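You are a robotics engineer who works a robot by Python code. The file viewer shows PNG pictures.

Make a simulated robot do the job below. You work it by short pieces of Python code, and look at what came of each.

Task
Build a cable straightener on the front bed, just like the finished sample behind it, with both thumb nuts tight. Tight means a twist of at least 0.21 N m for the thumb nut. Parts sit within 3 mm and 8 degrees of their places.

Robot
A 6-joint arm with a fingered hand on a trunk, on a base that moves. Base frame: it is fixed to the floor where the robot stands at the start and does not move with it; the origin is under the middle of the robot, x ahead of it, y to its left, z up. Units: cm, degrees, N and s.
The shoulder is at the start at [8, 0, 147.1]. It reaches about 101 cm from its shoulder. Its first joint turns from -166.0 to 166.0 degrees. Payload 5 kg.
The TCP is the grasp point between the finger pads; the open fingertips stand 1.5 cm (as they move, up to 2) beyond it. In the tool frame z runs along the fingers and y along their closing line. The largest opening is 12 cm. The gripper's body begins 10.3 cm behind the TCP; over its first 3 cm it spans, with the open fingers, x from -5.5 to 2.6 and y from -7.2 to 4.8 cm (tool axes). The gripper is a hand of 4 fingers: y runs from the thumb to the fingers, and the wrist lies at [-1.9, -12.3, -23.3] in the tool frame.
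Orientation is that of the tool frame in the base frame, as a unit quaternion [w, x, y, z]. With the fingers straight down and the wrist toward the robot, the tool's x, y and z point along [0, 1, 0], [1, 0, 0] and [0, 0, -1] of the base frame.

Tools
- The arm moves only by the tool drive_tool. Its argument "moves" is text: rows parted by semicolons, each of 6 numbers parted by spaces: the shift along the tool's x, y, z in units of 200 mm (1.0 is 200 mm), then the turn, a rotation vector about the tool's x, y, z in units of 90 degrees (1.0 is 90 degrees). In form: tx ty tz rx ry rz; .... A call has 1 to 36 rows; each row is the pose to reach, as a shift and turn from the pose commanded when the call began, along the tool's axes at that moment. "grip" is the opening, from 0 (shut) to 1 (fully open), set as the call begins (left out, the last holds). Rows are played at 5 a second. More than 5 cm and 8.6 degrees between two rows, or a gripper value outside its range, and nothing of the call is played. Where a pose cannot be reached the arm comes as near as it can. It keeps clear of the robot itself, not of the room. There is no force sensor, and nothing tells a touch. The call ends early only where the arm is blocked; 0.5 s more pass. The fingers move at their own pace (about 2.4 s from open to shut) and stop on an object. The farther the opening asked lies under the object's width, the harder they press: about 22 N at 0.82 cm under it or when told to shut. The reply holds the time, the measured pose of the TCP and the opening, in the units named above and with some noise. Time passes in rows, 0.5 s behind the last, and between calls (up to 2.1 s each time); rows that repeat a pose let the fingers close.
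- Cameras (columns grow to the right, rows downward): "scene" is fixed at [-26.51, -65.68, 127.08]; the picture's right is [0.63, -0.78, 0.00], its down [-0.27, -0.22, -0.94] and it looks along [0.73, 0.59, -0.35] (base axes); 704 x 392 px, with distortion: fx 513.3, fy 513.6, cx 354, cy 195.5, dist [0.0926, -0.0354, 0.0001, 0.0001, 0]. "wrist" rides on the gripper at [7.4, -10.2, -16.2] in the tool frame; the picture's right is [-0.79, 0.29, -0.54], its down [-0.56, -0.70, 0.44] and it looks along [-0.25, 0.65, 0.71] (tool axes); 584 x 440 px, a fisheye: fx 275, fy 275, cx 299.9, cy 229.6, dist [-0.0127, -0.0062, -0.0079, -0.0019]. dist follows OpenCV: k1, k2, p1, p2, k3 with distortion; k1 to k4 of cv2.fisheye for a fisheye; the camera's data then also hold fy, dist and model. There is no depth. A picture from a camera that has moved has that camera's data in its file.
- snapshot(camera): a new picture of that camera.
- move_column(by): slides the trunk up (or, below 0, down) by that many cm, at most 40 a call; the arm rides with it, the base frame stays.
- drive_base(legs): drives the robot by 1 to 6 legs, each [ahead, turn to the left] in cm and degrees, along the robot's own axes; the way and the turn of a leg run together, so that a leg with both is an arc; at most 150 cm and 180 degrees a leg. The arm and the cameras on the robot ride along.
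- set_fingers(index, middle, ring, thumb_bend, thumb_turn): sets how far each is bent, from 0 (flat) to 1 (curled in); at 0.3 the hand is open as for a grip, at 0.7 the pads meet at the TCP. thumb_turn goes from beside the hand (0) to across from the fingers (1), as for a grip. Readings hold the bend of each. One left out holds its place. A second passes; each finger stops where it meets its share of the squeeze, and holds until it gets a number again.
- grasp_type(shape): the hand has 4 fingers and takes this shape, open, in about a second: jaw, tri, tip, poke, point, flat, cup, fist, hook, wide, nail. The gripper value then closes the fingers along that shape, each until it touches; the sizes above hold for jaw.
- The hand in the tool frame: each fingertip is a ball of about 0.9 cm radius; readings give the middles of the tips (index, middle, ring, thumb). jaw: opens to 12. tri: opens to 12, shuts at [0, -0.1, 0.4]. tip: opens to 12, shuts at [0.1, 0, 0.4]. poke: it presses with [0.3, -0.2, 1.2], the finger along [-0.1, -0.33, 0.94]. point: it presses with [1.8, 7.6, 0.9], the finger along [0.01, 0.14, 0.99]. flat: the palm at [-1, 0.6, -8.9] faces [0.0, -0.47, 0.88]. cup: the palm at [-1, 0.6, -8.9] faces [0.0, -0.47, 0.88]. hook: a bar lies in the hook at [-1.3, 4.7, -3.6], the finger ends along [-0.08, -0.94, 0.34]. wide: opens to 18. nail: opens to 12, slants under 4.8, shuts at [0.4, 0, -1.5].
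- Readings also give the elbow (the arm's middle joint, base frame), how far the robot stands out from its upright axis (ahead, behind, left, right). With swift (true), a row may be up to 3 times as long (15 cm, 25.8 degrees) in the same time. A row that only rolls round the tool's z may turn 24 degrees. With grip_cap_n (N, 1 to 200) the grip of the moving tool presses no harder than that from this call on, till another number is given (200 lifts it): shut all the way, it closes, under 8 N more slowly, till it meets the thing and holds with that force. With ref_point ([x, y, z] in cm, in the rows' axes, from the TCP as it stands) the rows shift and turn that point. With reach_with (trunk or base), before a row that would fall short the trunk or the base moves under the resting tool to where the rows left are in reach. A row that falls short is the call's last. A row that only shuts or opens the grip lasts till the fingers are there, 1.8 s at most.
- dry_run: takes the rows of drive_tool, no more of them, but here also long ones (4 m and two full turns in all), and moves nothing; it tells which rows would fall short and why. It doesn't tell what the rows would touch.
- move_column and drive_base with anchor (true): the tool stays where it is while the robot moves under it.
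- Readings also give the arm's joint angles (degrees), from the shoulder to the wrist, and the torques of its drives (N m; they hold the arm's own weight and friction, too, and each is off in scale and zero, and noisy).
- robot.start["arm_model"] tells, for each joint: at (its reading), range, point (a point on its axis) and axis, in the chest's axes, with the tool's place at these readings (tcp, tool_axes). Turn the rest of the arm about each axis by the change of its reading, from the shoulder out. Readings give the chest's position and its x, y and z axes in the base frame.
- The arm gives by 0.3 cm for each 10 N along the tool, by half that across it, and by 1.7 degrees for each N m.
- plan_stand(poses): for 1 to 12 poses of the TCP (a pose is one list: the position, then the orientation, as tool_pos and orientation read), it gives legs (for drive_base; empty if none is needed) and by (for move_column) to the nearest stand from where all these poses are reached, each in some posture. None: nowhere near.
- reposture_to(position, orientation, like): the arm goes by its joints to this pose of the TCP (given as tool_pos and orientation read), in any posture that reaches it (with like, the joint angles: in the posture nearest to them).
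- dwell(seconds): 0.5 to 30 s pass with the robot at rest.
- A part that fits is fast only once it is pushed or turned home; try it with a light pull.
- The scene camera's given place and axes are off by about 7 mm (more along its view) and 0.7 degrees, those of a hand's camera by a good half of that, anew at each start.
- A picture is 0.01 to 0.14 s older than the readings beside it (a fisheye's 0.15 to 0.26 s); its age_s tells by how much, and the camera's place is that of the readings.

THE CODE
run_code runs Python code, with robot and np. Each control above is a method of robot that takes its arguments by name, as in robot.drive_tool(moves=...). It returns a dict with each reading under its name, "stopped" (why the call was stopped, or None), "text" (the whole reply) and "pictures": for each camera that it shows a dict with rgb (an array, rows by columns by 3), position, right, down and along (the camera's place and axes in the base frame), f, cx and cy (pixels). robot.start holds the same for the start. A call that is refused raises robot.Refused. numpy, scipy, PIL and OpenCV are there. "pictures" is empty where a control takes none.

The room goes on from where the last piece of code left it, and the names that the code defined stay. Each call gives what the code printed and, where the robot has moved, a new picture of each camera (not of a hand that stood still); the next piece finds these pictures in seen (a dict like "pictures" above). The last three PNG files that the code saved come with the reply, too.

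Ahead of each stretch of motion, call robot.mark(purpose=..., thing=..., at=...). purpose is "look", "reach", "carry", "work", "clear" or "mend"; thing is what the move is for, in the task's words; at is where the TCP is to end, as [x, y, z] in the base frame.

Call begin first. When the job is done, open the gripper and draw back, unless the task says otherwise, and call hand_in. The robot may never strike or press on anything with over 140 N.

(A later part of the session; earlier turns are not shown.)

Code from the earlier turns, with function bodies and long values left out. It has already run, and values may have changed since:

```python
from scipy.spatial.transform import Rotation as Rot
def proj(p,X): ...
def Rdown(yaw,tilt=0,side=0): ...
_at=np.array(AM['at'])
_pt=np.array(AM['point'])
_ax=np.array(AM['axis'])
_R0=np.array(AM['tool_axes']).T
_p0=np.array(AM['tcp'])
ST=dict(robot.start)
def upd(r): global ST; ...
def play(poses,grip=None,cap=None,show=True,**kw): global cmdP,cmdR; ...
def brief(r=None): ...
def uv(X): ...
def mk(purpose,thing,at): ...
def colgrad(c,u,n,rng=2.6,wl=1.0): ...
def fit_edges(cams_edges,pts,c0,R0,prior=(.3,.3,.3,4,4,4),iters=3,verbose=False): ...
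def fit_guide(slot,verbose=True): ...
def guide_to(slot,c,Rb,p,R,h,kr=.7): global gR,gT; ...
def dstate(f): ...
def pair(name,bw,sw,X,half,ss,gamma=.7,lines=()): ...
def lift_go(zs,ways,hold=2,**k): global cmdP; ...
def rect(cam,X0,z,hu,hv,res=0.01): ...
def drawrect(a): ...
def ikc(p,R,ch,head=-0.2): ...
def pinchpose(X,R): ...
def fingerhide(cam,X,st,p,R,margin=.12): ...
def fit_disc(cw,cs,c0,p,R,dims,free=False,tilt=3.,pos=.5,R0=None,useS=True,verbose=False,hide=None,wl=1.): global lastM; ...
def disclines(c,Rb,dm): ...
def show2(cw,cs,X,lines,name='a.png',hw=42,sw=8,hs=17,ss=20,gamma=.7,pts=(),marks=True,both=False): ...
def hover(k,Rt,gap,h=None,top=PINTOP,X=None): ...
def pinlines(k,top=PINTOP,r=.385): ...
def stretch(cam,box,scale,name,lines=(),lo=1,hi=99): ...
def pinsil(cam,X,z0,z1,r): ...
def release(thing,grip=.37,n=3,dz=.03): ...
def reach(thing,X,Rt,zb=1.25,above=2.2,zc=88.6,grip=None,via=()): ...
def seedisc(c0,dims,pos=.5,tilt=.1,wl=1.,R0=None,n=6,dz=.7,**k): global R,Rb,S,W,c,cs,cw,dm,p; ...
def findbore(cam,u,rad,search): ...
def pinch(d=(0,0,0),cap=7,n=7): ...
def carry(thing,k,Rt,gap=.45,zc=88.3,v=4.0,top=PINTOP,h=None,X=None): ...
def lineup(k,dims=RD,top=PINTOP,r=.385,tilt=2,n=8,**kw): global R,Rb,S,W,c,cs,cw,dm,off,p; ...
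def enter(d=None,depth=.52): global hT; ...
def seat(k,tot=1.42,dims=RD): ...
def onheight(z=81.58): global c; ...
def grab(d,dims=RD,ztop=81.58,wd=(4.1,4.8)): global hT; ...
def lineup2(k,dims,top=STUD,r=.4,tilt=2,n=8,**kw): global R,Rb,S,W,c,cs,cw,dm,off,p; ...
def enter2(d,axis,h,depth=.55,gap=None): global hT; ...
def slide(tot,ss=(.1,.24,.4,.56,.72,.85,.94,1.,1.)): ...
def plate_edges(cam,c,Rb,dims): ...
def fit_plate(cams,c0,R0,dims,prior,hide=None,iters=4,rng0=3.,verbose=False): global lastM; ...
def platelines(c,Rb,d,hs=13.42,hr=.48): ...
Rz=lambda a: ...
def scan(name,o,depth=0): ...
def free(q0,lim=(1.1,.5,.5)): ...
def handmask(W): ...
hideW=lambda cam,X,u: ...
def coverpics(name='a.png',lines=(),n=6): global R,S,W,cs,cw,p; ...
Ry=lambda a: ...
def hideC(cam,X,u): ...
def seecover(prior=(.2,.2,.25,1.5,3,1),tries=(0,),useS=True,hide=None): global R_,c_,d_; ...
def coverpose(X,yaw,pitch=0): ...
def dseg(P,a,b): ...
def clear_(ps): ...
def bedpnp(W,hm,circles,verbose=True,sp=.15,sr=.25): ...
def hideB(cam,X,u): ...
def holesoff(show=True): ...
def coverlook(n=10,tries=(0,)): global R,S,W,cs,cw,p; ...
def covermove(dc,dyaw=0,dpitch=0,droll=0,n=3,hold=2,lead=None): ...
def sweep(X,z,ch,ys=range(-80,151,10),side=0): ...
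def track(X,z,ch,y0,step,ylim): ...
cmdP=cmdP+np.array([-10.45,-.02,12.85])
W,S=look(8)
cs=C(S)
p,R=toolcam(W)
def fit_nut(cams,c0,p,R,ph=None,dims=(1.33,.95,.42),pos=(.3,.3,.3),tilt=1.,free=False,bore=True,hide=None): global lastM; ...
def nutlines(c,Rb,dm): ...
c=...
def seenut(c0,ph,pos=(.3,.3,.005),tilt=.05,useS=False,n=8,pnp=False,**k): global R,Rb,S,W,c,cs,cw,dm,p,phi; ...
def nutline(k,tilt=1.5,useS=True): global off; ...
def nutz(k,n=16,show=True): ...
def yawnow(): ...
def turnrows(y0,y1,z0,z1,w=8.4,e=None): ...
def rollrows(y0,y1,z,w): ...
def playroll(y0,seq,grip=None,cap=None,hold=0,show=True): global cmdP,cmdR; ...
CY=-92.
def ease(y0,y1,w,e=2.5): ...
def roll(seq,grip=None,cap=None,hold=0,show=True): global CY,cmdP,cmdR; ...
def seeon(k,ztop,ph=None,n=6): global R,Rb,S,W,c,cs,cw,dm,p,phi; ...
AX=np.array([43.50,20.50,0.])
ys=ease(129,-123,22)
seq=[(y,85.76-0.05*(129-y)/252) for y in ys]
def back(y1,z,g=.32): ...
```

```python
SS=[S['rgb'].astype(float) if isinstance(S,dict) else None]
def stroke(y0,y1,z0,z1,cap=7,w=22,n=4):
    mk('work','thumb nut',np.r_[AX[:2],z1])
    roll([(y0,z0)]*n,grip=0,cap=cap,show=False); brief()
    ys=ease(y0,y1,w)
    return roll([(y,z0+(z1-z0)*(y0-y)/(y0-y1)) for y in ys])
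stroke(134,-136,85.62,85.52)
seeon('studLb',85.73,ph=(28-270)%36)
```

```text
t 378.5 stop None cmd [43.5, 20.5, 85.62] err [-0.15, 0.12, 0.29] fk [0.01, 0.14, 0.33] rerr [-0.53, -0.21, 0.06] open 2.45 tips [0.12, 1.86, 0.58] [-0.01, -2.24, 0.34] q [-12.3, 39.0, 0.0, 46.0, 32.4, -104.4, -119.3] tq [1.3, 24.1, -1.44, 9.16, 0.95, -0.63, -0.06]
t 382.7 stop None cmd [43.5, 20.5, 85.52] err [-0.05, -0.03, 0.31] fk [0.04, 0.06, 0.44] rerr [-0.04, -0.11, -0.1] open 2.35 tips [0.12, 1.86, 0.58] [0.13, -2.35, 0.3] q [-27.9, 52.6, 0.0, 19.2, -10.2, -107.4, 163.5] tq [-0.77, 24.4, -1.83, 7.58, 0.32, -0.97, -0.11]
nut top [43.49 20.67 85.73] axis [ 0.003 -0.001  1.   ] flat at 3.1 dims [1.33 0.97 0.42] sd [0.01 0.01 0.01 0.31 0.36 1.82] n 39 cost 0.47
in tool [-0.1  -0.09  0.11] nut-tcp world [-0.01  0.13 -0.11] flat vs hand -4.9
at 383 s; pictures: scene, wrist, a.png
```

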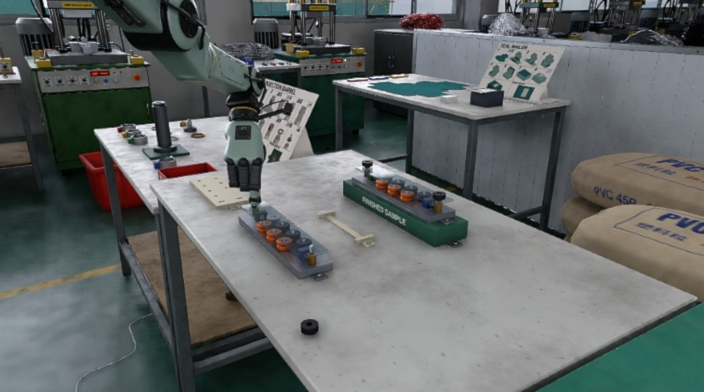

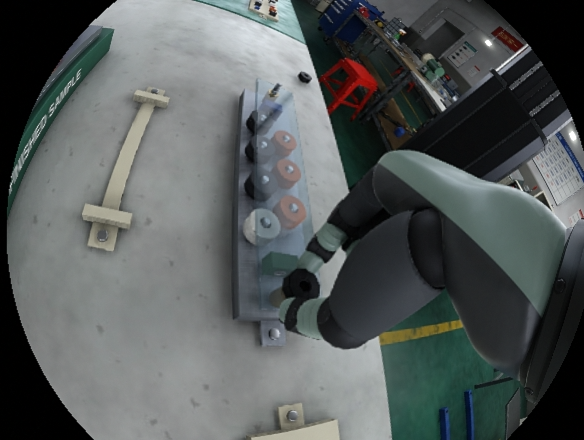

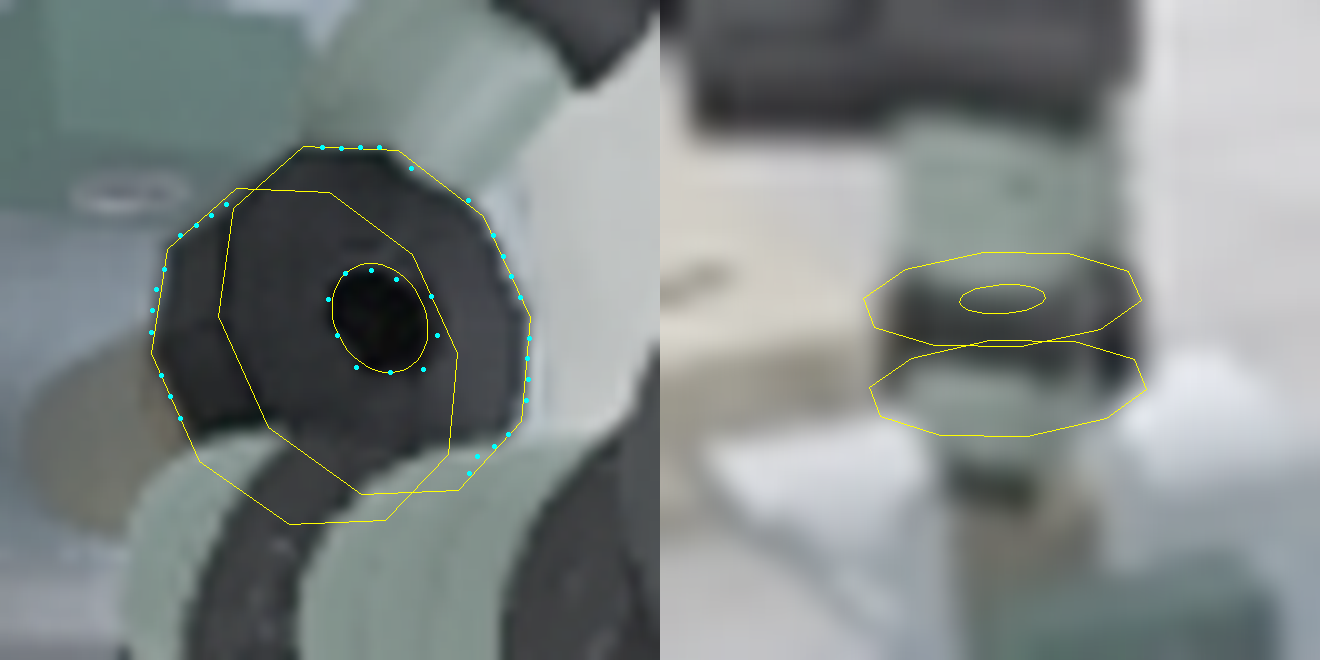

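```python
back(145,85.50)
seeon('studLb',85.73,ph=3)
SS.append(S['rgb'].astype(float))
print(S['rgb'].shape,S['rgb'].dtype)
u=proj(cs,np.array([43.5,20.55,85.3])); print(u)
u0,v0=int(np.ravel(u)[0]),int(np.ravel(u)[1])
for s_ in SS:
    print(np.round(s_[v0-7:v0+10,u0-2:u0+3].mean((1,2))).astype(int), np.round(s_[v0-7:v0+10,u0-5:u0-3].mean((1,2))).astype(int))
```

```text
t 388.5 stop None cmd [43.5, 20.5, 85.5] err [-0.03, 0.0, 0.38] fk [0.1, -0.04, 0.52] rerr [-0.35, -0.31, -0.18] open 3.67 tips [-0.04, 2.86, 0.49] [-0.02, -2.94, 0.4] q [-13.8, 43.6, 0.0, 37.4, 28.2, -105.7, -130.1] tq [1.24, 23.61, -1.5, 9.72, 0.77, -0.89, -0.04]
nut top [43.63 20.56 85.73] axis [ 0.002 -0.003  1.   ] flat at 3.6 dims [1.33 0.97 0.42] sd [0.01 0.01 0.01 0.35 0.32 1.7 ] n 48 cost 0.49
in tool [-0.12 -0.04  0.16] nut-tcp world [ 0.1   0.08 -0.16] flat vs hand 2.6
(392, 704, 3) uint8
[254.588 200.009]
[180 182 153  86  40  63  65  29  17  17  25  65 101  80  78  77  67] [175 174 171 139  97  81  50  23  18  34 110 198 200 185 146 123 118]
[178 178 168 113  52  46  81  47  19  16  17  39  82  76  73  72  67] [174 172 171 158 118  90  66  29  16  24  88 182 200 183 148 125 120]
at 388 s; pictures: scene, wrist, a.png
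```

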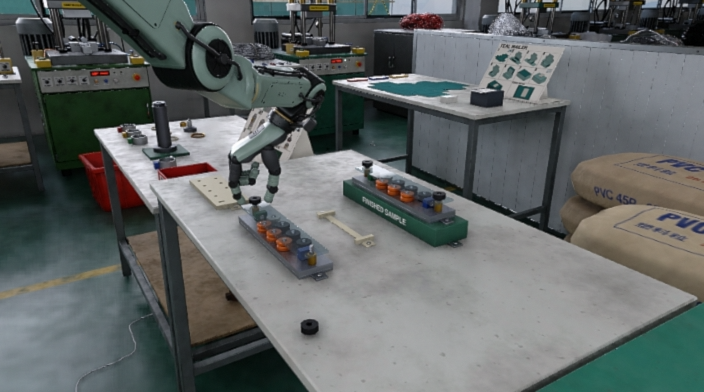

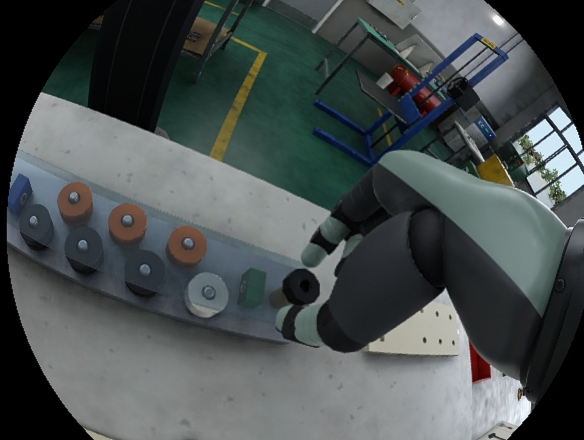

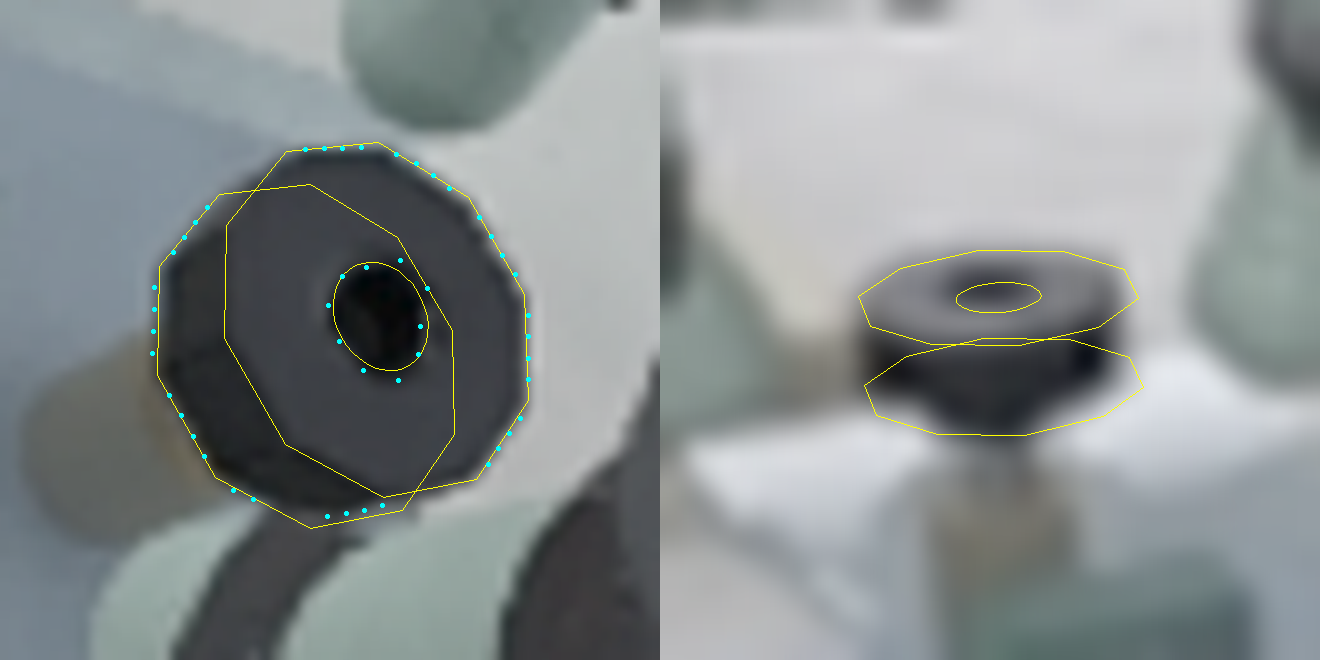

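```python
stroke(145,-136,85.48,85.42)
seeon('studLb',85.70,ph=(3.6-281)%36)
```

```text
t 390.4 stop None cmd [43.5, 20.5, 85.48] err [-0.06, 0.03, 0.22] fk [-0.02, 0.06, 0.38] rerr [-0.41, -0.21, -0.03] open 2.21 tips [0.13, 1.82, 0.54] [0.02, -2.19, 0.22] q [-13.9, 43.6, 0.0, 37.1, 28.2, -105.5, -130.0] tq [1.58, 24.49, -2.1, 9.31, 0.41, -0.98, 0.01]
t 394.7 stop None cmd [43.5, 20.5, 85.42] err [-0.02, -0.01, 0.23] fk [0.09, -0.0, 0.43] rerr [0.04, 0.11, -0.2] open 2.09 tips [0.13, 1.82, 0.54] [0.02, -2.19, 0.22] q [-27.9, 52.3, 0.0, 19.7, -10.4, -107.4, 163.3] tq [-0.08, 24.09, -1.9, 8.25, -0.12, -0.89, -0.15]
nut top [43.53 20.63 85.7 ] axis [ 0. -0.  1.] flat at 15.3 dims [1.32 0.96 0.45] sd [0.01 0.01 0.   0.3  0.29 2.29] n 39 cost 0.58
in tool [-0.08 -0.09  0.02] nut-tcp world [ 0.01  0.12 -0.02] flat vs hand 7.3
at 395 s; pictures: scene, wrist, a.png
```

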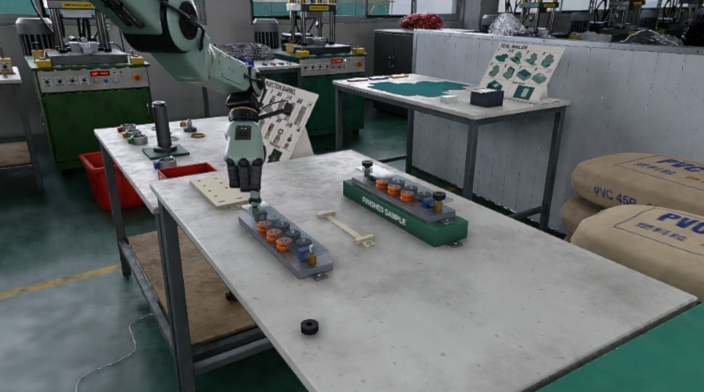

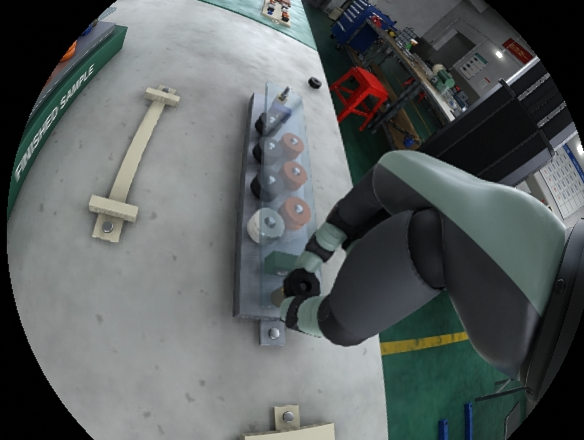

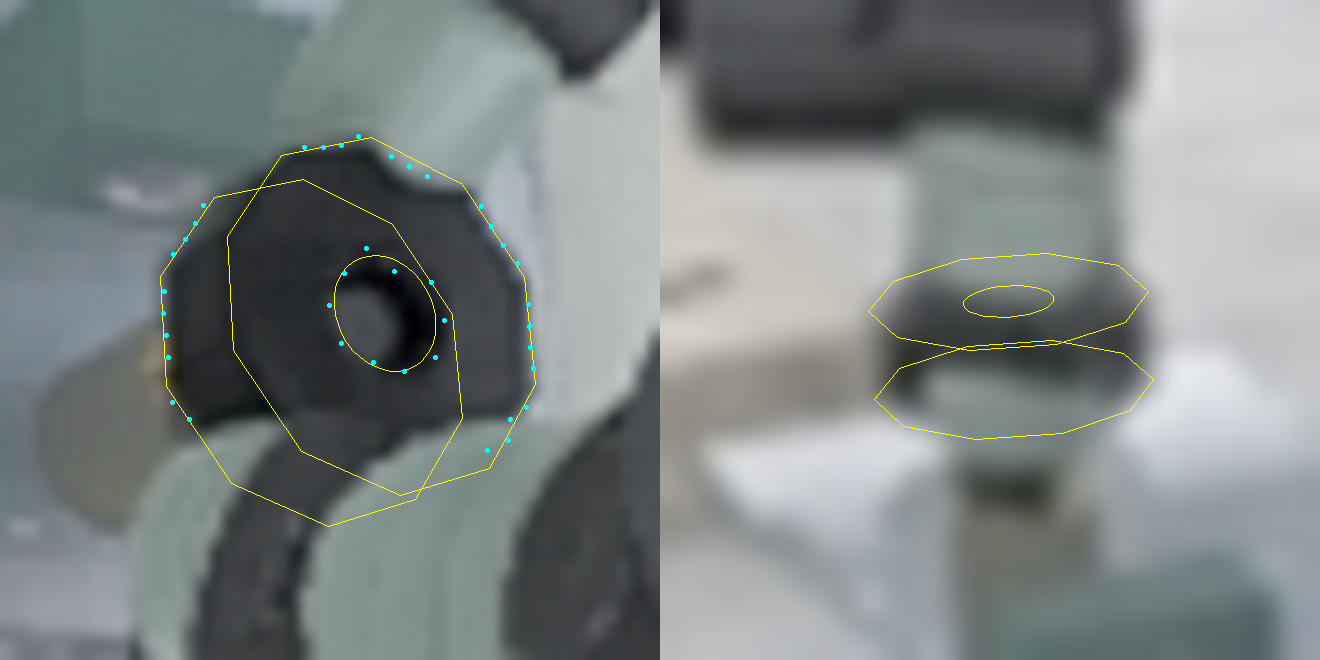

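```python
back(155,85.40)
seeon('studLb',85.68,ph=15)
SS.append(S['rgb'].astype(float))
for s_ in SS:
    print(np.round(s_[v0-7:v0+10,u0-2:u0+3].mean((1,2))).astype(int), np.round(s_[v0-7:v0+10,u0-5:u0-3].mean((1,2))).astype(int))
```

```text
t 400.7 stop None cmd [43.5, 20.5, 85.4] err [-0.19, 0.02, 0.35] fk [0.02, 0.06, 0.43] rerr [-0.48, -0.31, -0.35] open 3.76 tips [0.17, 2.72, 0.43] [-0.06, -2.67, 0.25] q [-15.4, 48.7, 0.0, 26.9, 24.0, -104.6, -140.4] tq [0.89, 25.54, -2.14, 8.44, 0.51, -1.11, 0.03]
nut top [43.57 20.61 85.68] axis [0.002 0.001 1.   ] flat at 11.7 dims [1.32 0.96 0.42] sd [0.01 0.01 0.   0.3  0.33 1.65] n 43 cost 0.39
in tool [-0.11 -0.08  0.05] nut-tcp world [ 0.12  0.07 -0.05] flat vs hand 0.7
[180 182 153  86  40  63  65  29  17  17  25  65 101  80  78  77  67] [175 174 171 139  97  81  50  23  18  34 110 198 200 185 146 123 118]
[178 178 168 113  52  46  81  47  19  16  17  39  82  76  73  72  67] [174 172 171 158 118  90  66  29  16  24  88 182 200 183 148 125 120]
[178 179 181 137  83  46  73  57  25  17  16  29  70  78  73  70  68] [173 170 170 170 136  94  70  37  20  20  70 160 199 164 126 112 117]
at 401 s; pictures: scene, wrist, a.png
```

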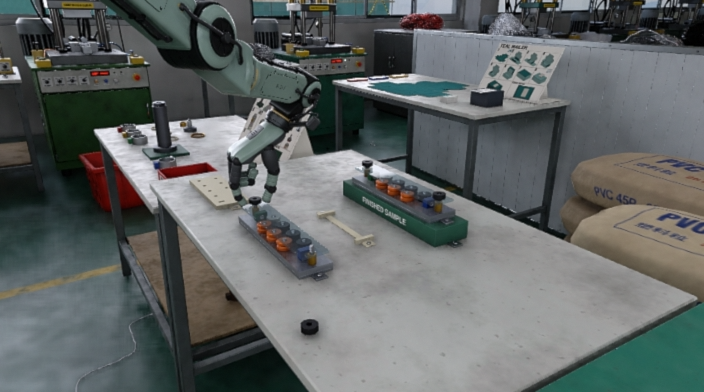

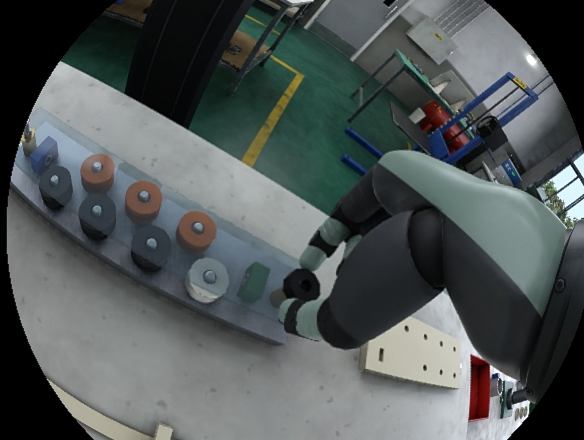

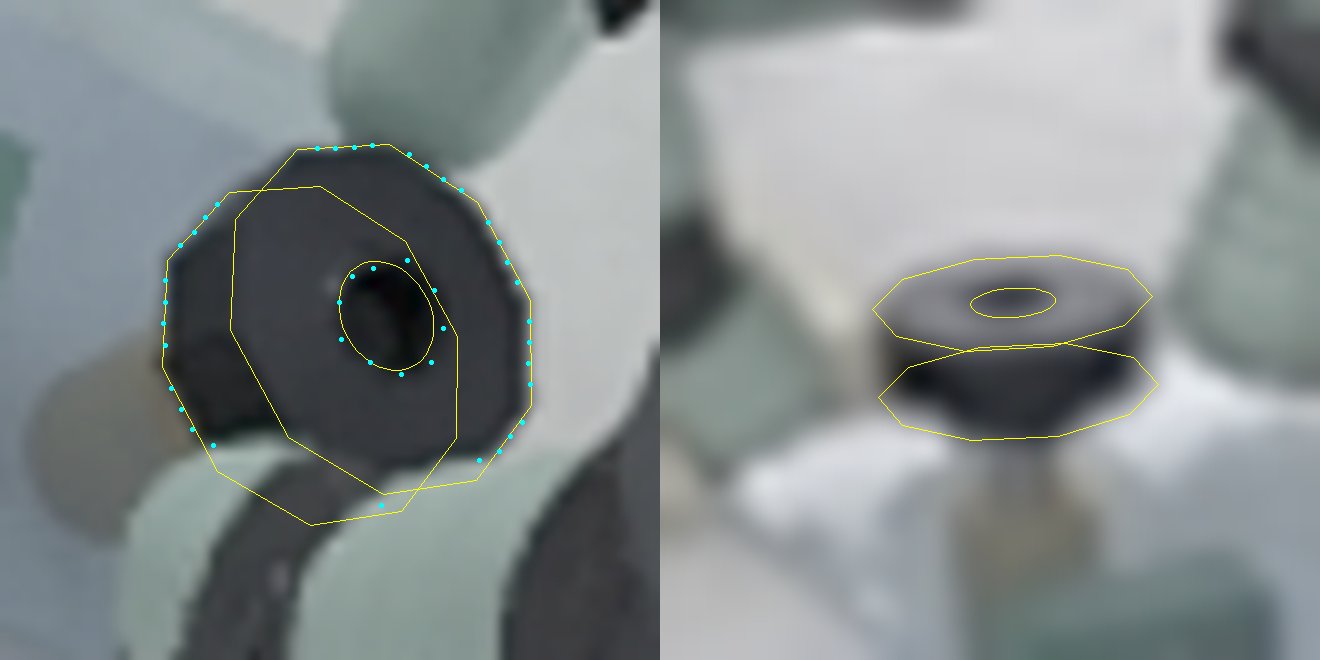

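```python
stroke(155,-133,85.40,85.34)
seeon('studLb',85.62,ph=(11.7-288)%36)
```

```text
t 402.5 stop None cmd [43.5, 20.5, 85.4] err [-0.15, 0.0, 0.35] fk [0.06, 0.05, 0.42] rerr [-0.48, -0.31, -0.19] open 2.37 tips [0.14, 1.99, 0.48] [-0.02, -2.2, 0.38] q [-15.4, 48.7, 0.0, 26.9, 24.0, -104.5, -140.2] tq [0.63, 24.24, -1.98, 8.74, 0.7, -1.22, 0.0]
t 407.0 stop None cmd [43.5, 20.5, 85.34] err [0.07, -0.01, 0.33] fk [0.03, 0.03, 0.39] rerr [-0.15, -0.06, 0.18] open 2.2 tips [0.23, 1.94, 0.51] [0.0, -2.05, 0.3] q [-28.4, 52.1, 0.0, 19.7, -11.7, -107.2, 161.4] tq [1.02, 22.84, -1.95, 7.51, -0.38, -0.86, -0.08]
nut top [43.6  20.62 85.62] axis [0.003 0.    1.   ] flat at 21.3 dims [1.33 0.96 0.35] sd [0.01 0.01 0.   0.3  0.37 2.61] n 35 cost 0.96
in tool [-0.01 -0.12  0.01] nut-tcp world [ 0.08  0.1  -0.01] flat vs hand 10.3
at 407 s; pictures: scene, wrist, a.png
```

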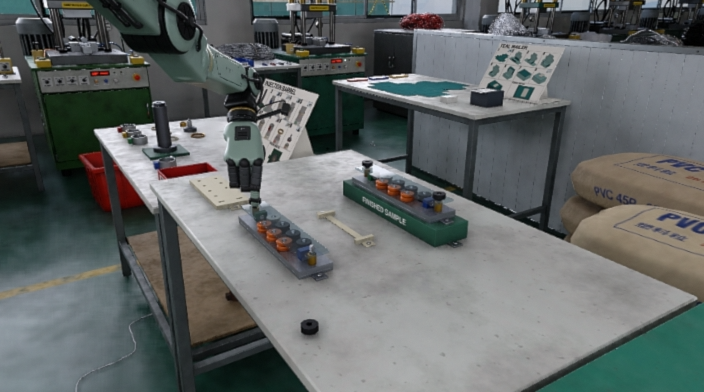

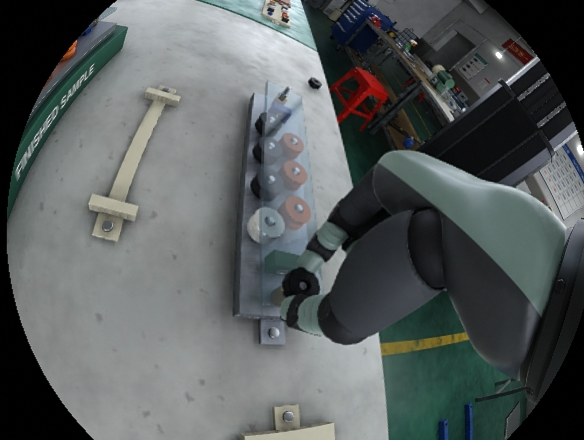

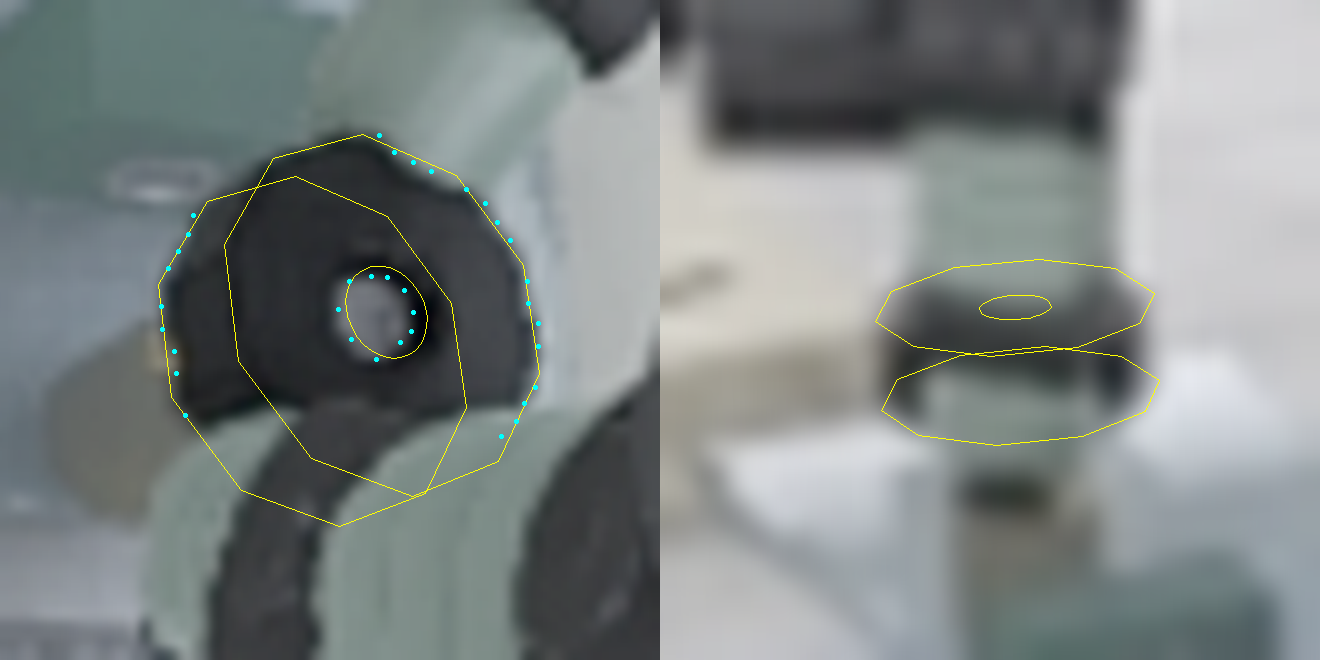

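```python
back(155,85.34,g=.33)
seeon('studLb',85.60,ph=18)
SS.append(S['rgb'].astype(float))
for s_ in SS:
    print(np.round(s_[v0-7:v0+10,u0-2:u0+3].mean((1,2))).astype(int), np.round(s_[v0-7:v0+10,u0-5:u0-3].mean((1,2))).astype(int))
```

```text
t 413.0 stop None cmd [43.5, 20.5, 85.34] err [-0.09, 0.09, 0.34] fk [0.08, 0.09, 0.57] rerr [-0.23, -0.28, -0.25] open 4.07 tips [0.02, 2.85, 0.38] [0.03, -3.0, 0.38] q [-15.5, 48.6, 0.0, 27.3, 23.9, -104.7, -140.1] tq [1.39, 25.5, -2.16, 8.23, 0.63, -1.02, -0.07]
nut top [43.57 20.66 85.6 ] axis [ 0.    -0.002  1.   ] flat at 25.6 dims [1.34 0.96 0.42] sd [0.01 0.01 0.01 0.31 0.3  1.52] n 42 cost 0.29
in tool [-0.1  -0.02  0.14] nut-tcp world [ 0.06  0.09 -0.14] flat vs hand 14.6
[180 182 153  86  40  63  65  29  17  17  25  65 101  80  78  77  67] [175 174 171 139  97  81  50  23  18  34 110 198 200 185 146 123 118]
[178 178 168 113  52  46  81  47  19  16  17  39  82  76  73  72  67] [174 172 171 158 118  90  66  29  16  24  88 182 200 183 148 125 120]
[178 179 181 137  83  46  73  57  25  17  16  29  70  78  73  70  68] [173 170 170 170 136  94  70  37  20  20  70 160 199 164 126 112 117]
[180 181 184 168 111  52  59  82  39  17  17  16  34  75  77  71  65] [174 171 171 173 160 108  84  50  23  17  45 125 186 141 125 123 119]
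at 413 s; pictures: scene, wrist, a.png
```

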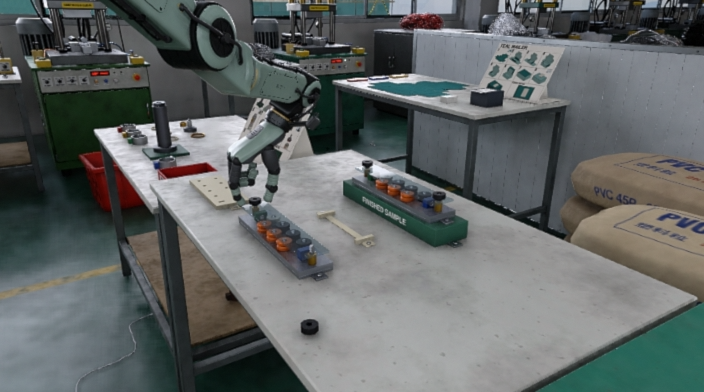

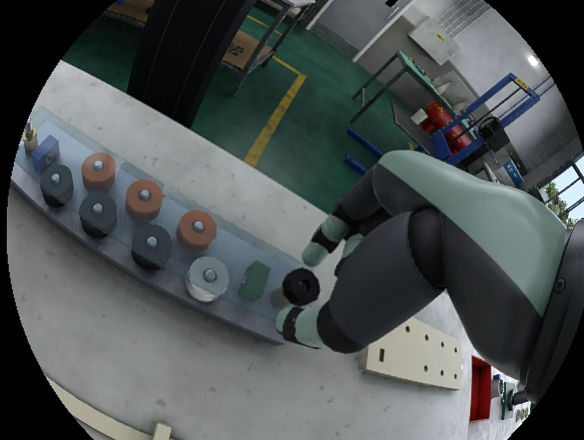

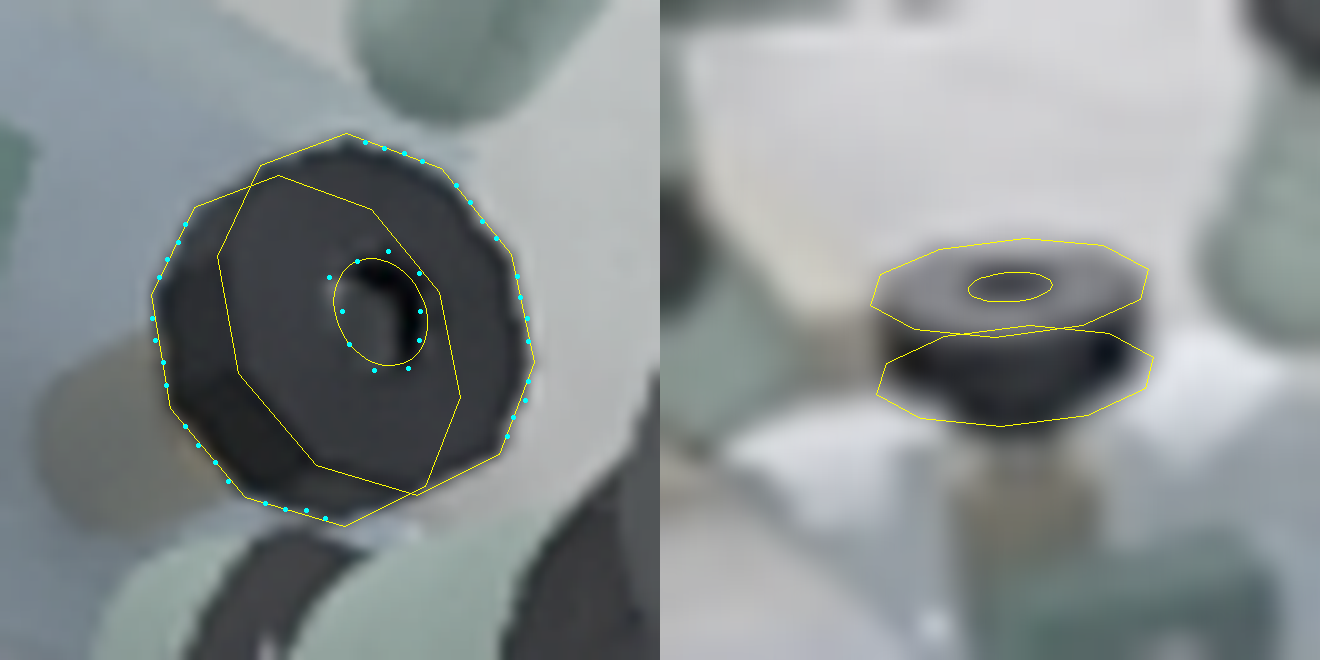

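```python
mk('work','thumb nut',np.r_[AX[:2],85.34])
roll([(143,85.34),(132,85.34),(132,85.34),(132,85.34),(132,85.34)],grip=0,cap=7)
def turn(dy,cap=None,w=15,z=None):
    z=cmdP[2] if z is None else z
    return roll([(y,z) for y in ease(CY,CY-dy,w,e=2)],cap=cap,grip=0)
seeon('studLb',85.60,ph=25.6)
turn(72,cap=14)
seeon('studLb',85.58,ph=25.6)
```

```text
t 414.4 stop None cmd [43.5, 20.5, 85.34] err [0.15, 0.09, 0.35] fk [0.05, 0.16, 0.37] rerr [-0.58, -0.1, -0.45] open 2.35 tips [0.13, 1.94, 0.45] [-0.31, -2.76, 0.4] q [-12.1, 38.7, 0.0, 46.3, 32.7, -103.8, -118.2] tq [1.31, 21.27, -1.89, 8.18, 0.51, -0.92, -0.01]
nut top [43.61 20.62 85.6 ] axis [-0.001 -0.002  1.   ] flat at 25.3 dims [1.33 0.96 0.42] sd [0.01 0.01 0.01 0.32 0.31 1.72] n 46 cost 0.48
in tool [-0.04 -0.05  0.04] nut-tcp world [ 0.06 -0.01 -0.04] flat vs hand 1.3
t 416.0 stop None cmd [43.5, 20.5, 85.34] err [0.66, -0.11, 0.25] fk [0.67, -0.12, 0.24] rerr [-0.24, 0.42, -0.09] open 1.75 tips [0.23, 1.66, 0.46] [-0.94, -1.52, 0.17] q [-10.7, 14.0, 0.0, 86.5, 28.7, -76.3, -50.5] tq [-3.1, 7.98, -2.12, 8.23, 2.52, -3.13, 0.5]
nut top [43.38 20.49 85.58] axis [0.    0.002 1.   ] flat at 35.8 dims [1.32 0.96 0.4 ] sd [0.01 0.01 0.   0.32 0.29 1.67] n 44 cost 0.41
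in tool [ 0.65 -0.28 -0.04] nut-tcp world [-0.7   0.08  0.04] flat vs hand 11.8
at 416 s; pictures: scene, wrist, a.png
```

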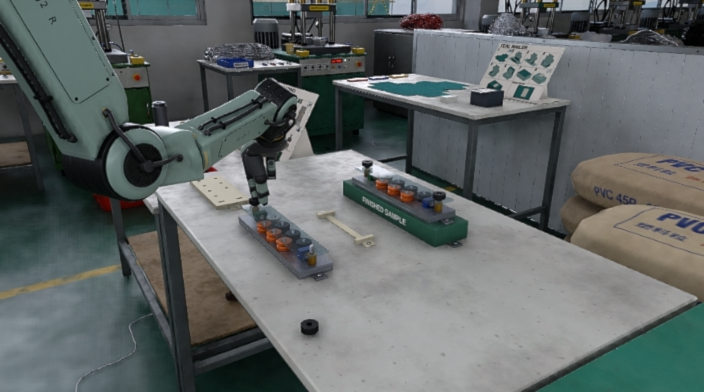

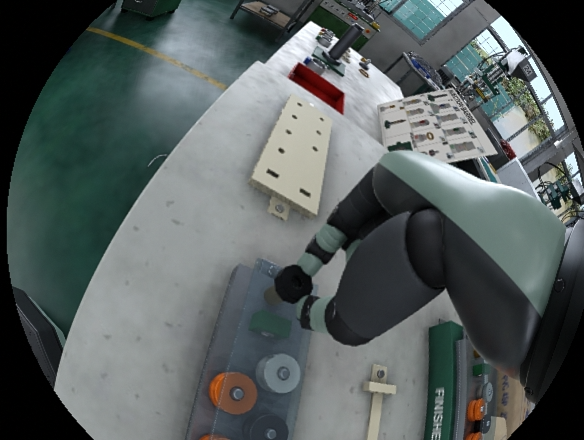

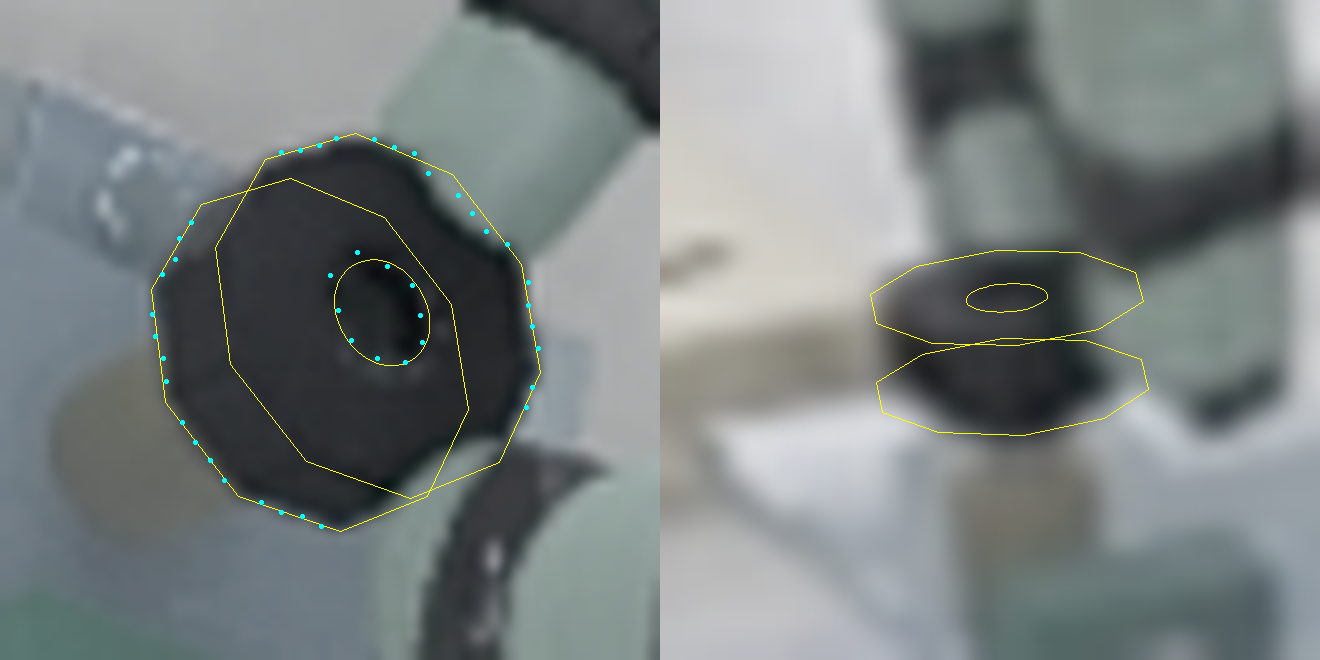

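```python
r=robot.snapshot(camera='wrist'); print({k:v for k,v in r.items() if k not in('pictures',)})
print(robot.start['arm_model'])
```

```text
{'stopped': None, 'text': 'taken', 'taken': ''}
{'at': [-79.43, 46.01, 0.0, 74.93, -38.57, -108.41, 62.7], 'range': [[-164.0, 164.0], [-66.0, 124.0], [0.0, 0.0], [2.0, 147.0], [-164.0, 164.0], [-115.0, 115.0], [-172.0, 172.0]], 'point': [[7.99, -0.04, 10.51], [7.99, -0.03, 0.01], [9.61, 8.61, -8.47], [13.86, 31.41, -25.48], [15.94, 42.53, -23.2], [19.57, 62.02, -11.31], [23.79, 62.02, -16.9]], 'axis': [[0.0001, 0.0002, -1.0], [0.983, -0.1835, 0.0], [0.0, 0.0, 0.0], [0.983, -0.1835, 0.0], [0.1573, 0.843, 0.5143], [0.7097, -0.4587, 0.5347], [0.6018, 0.0002, -0.7986]], 'slides': [False, False, False, False, False, False, False], 'tcp': [31.87, 63.97, -34.61], 'tool_axes': [[-0.0001, 1.0, 0.0002], [1.0, 0.0001, 0.0], [0.0, 0.0002, -1.0]]}
at 416 s; pictures: none, as the robot has not moved
```

```python
def reads(n=3):
    L=[ST]+[upd(robot.dwell(seconds=0.5)) for _ in range(n)]
    return dict(tq=np.array([l['joint torques'] for l in L]),q=np.array([l['joint angles'] for l in L]),p=np.array([l['tool_pos'] for l in L]),tips=np.array([l['fingertips'] for l in L])[:,[0,3]])
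A=reads(2); WA=W
print(A['tq'],A['p'].mean(0),A['tips'].mean(0))
mk('clear','thumb nut',cmdP)
roll([(CY,85.40)]*3,grip=.34)
B=reads(2)
print(B['tq'],B['p'].mean(0),B['tips'].mean(0))
def jac(q):
    R=np.eye(3);t=np.zeros(3);P=[];Ax=[]
    for i in range(7):
        P.append(R@_pt[i]+t); a=_ax[i]/max(np.linalg.norm(_ax[i]),1e-9); Ax.append(R@a)
        if i==2: continue
        Ri=Rot.from_rotvec(a*np.radians(q[i]-_at[i])).as_matrix()
        t=R@(_pt[i]-Ri@_pt[i])+t; R=R@Ri
    return np.array(P),np.array(Ax),R@_p0+t,R@_R0
def wrench(q,dtq,off=(0,0,0),sig=(.5,1.2,.5,.3,.2,.04)):
    P,Ax,pt,Rt=jac(q); X=pt+Rt@np.array(off); idx=[0,1,3,4,5,6]
    J=np.array([np.r_[np.cross(Ax[i],(X-P[i])/100),Ax[i]] for i in idx])  # tq = J@(F,M) put on the world
    J=np.c_[J[:,:3]@Rt,J[:,3:]@Rt]
    pr=np.diag(1/np.array([30,30,30,.15,.15,1.]))
    Aw=np.r_[J/np.array(sig)[:,None],pr]; b=np.r_[np.array(dtq)[idx]/np.array(sig),np.zeros(6)]
    x=np.linalg.lstsq(Aw,b,rcond=None)[0]; sd=np.sqrt(np.diag(np.linalg.inv(Aw.T@Aw)))
    print('on the nut, tool axes: F',x[:3].round(1),'M',x[3:].round(2),'sd',sd.round(2)); return x,J
x,J=wrench(A['q'].mean(0),A['tq'].mean(0)-B['tq'].mean(0),off=(.65,-.28,.45)); print(J.round(3))
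seeon('studLb',85.58,ph=35.8)
```

```text
[[-3.1   7.98 -2.12  8.23  2.52 -3.13  0.5 ]
 [-3.21  7.25 -2.62  8.62  2.42 -3.28  0.43]
 [-3.42  7.63 -2.01  8.73  2.46 -3.24  0.47]] [44.153 20.377 85.597] [[ 0.23  1.66  0.46]
 [-0.94 -1.52  0.17]]
t 418.7 stop None cmd [43.5, 20.5, 85.4] err [-0.11, -0.02, 0.25] fk [0.07, -0.04, 0.33] rerr [-0.24, 0.42, -0.09] open 4.17 tips [-0.07, 2.95, 0.51] [0.01, -3.13, 0.44] q [-11.0, 13.3, 0.0, 87.5, 28.5, -76.4, -50.1] tq [1.49, 15.71, -1.6, 10.94, 0.89, 0.9, -0.09]
[[ 1.49 15.71 -1.6  10.94  0.89  0.9  -0.09]
 [ 1.04 15.64 -1.8  11.    0.84  0.9  -0.02]
 [ 0.61 15.48 -2.19 10.86  0.84  0.86 -0.03]] [43.403 20.48  85.657] [[-0.07  2.95  0.51]
 [ 0.01 -3.13  0.44]]
on the nut, tool axes: F [15.  -7.  -2.5] M [ 0.01 -0.   -0.11] sd [0.81 1.1  1.34 0.14 0.15 0.1 ]
[[-0.431 -0.336 -0.004 -0.001 -0.01   1.   ]
 [-0.455  0.393 -0.532 -0.648 -0.762 -0.008]
 [-0.161  0.141 -0.399 -0.648 -0.762 -0.008]
 [ 0.173  0.173 -0.106 -0.749  0.639 -0.178]
 [-0.202  0.163 -0.06  -0.636 -0.616  0.464]
 [ 0.047  0.021 -0.016 -0.     0.602  0.799]]
nut top [43.55 20.4  85.58] axis [-0.002  0.     1.   ] flat at 7.5 dims [1.32 0.96 0.41] sd [0.01 0.01 0.   0.3  0.32 1.76] n 42 cost 0.31
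in tool [-0.09 -0.09  0.08] nut-tcp world [ 0.03 -0.12 -0.08] flat vs hand -16.5
at 420 s; pictures: scene, wrist, a.png
```

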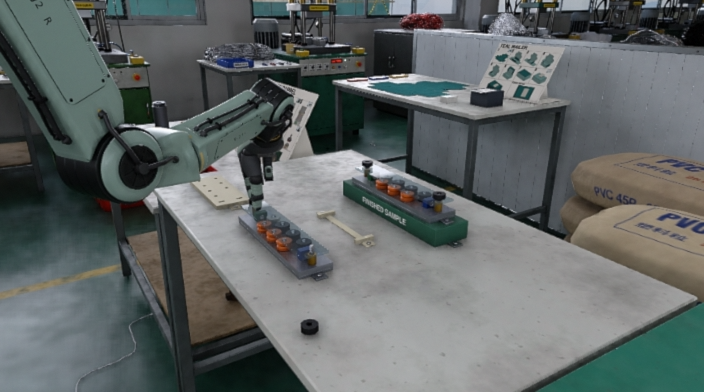

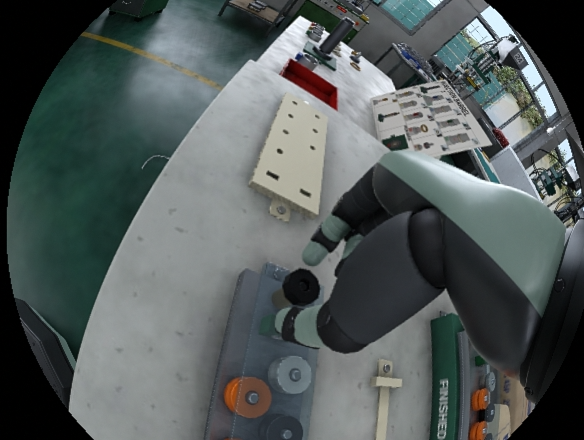

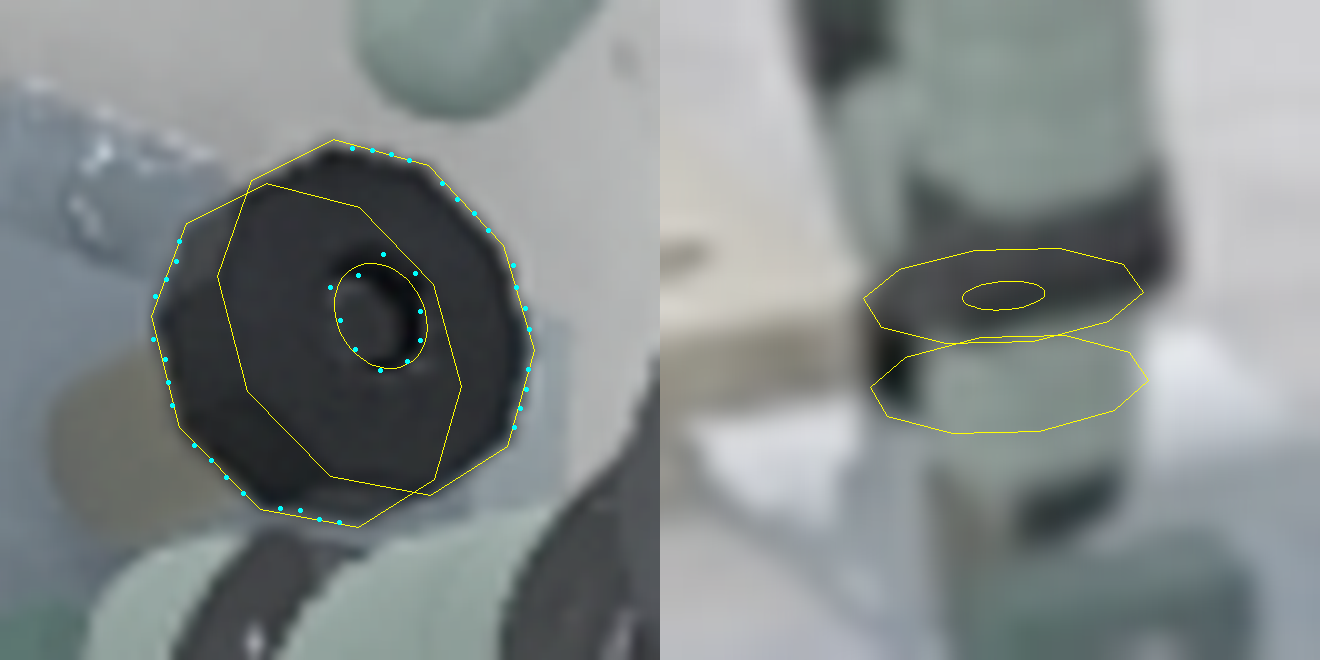

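```python
AX=np.array([43.50,20.50,0.])
mk('work','thumb nut',np.r_[AX[:2],85.52])
roll([(51,85.50),(42,85.54)],show=False)
roll([(42,85.54)]*4,grip=0,cap=7)
seeon('studLb',85.58,ph=7.5)
```

```text
t 422.8 stop None cmd [43.5, 20.5, 85.54] err [0.06, -0.01, 0.32] fk [0.01, -0.09, 0.26] rerr [-0.23, 0.61, -0.35] open 2.23 tips [0.23, 1.97, 0.55] [-0.01, -2.11, 0.23] q [-14.1, 9.2, 0.0, 93.2, 18.4, -69.9, -29.6] tq [0.71, 14.89, -1.32, 11.95, 0.64, 1.1, 0.0]
nut top [43.55 20.39 85.58] axis [-0.002  0.002  1.   ] flat at 7.9 dims [1.32 0.96 0.4 ] sd [0.01 0.01 0.   0.33 0.31 1.93] n 38 cost 0.42
in tool [-0.08 -0.04  0.19] nut-tcp world [ 0.02 -0.08 -0.19] flat vs hand 1.9
at 423 s; pictures: scene, wrist, a.png
```

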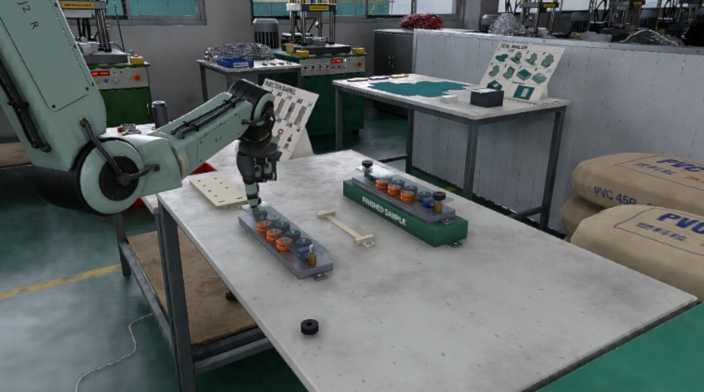

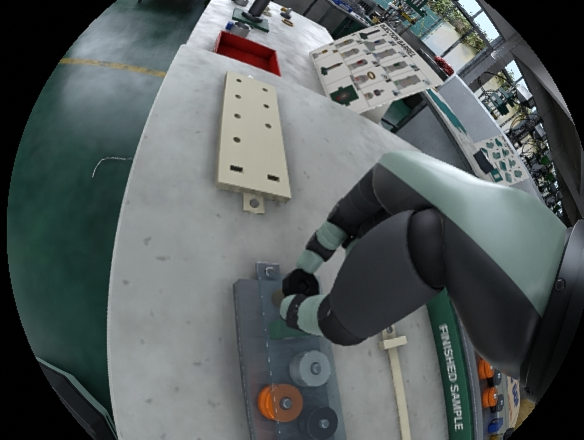

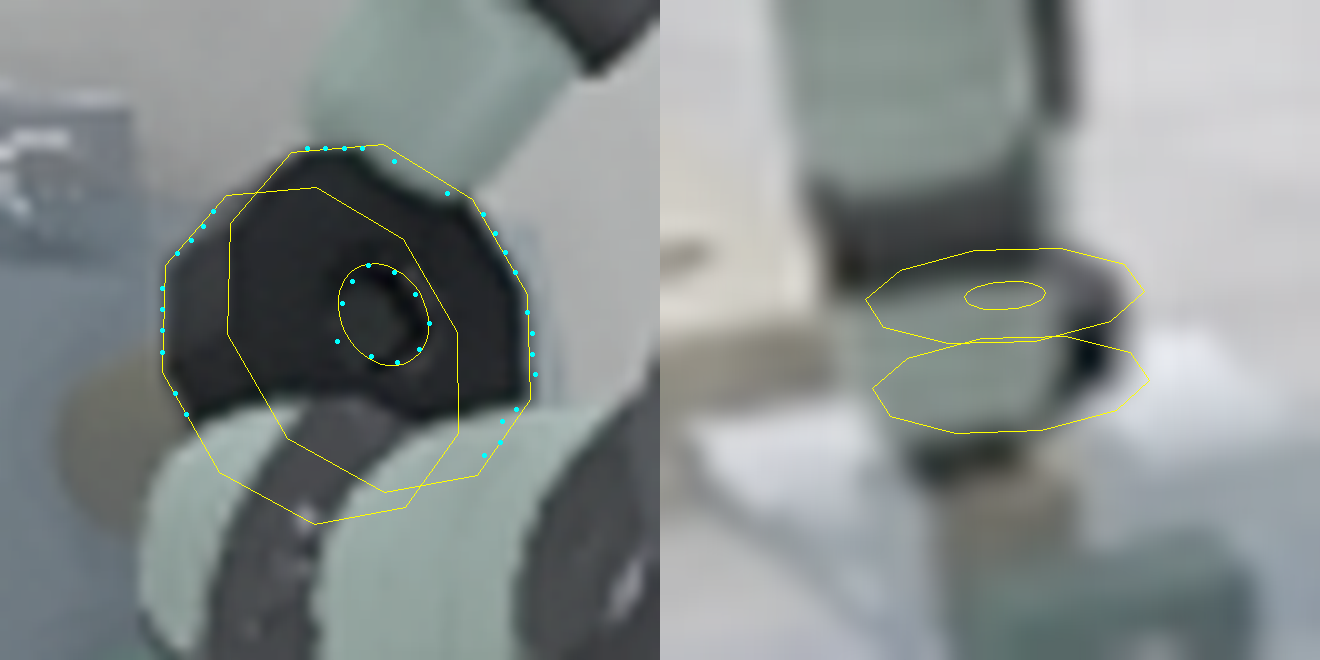

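```python
turn(60,z=85.46)
seeon('studLb',85.56,ph=(7.9-60)%36)
```

```text
t 424.3 stop None cmd [43.5, 20.5, 85.46] err [0.03, 0.11, 0.39] fk [0.13, 0.01, 0.36] rerr [-0.08, 0.51, 0.07] open 2.26 tips [0.23, 1.97, 0.55] [-0.01, -2.11, 0.23] q [-30.5, 9.4, 0.0, 93.0, -27.2, -76.9, 48.6] tq [1.65, 13.64, -1.98, 10.52, -1.44, 0.5, -0.08]
nut top [43.55 20.49 85.56] axis [0.    0.001 1.   ] flat at 22.2 dims [1.32 0.96 0.4 ] sd [0.01 0.01 0.   0.3  0.3  1.77] n 38 cost 0.42
in tool [-0.07 -0.03  0.2 ] nut-tcp world [-0.05 -0.05 -0.2 ] flat vs hand 4.2
at 424 s; pictures: scene, wrist, a.png
```

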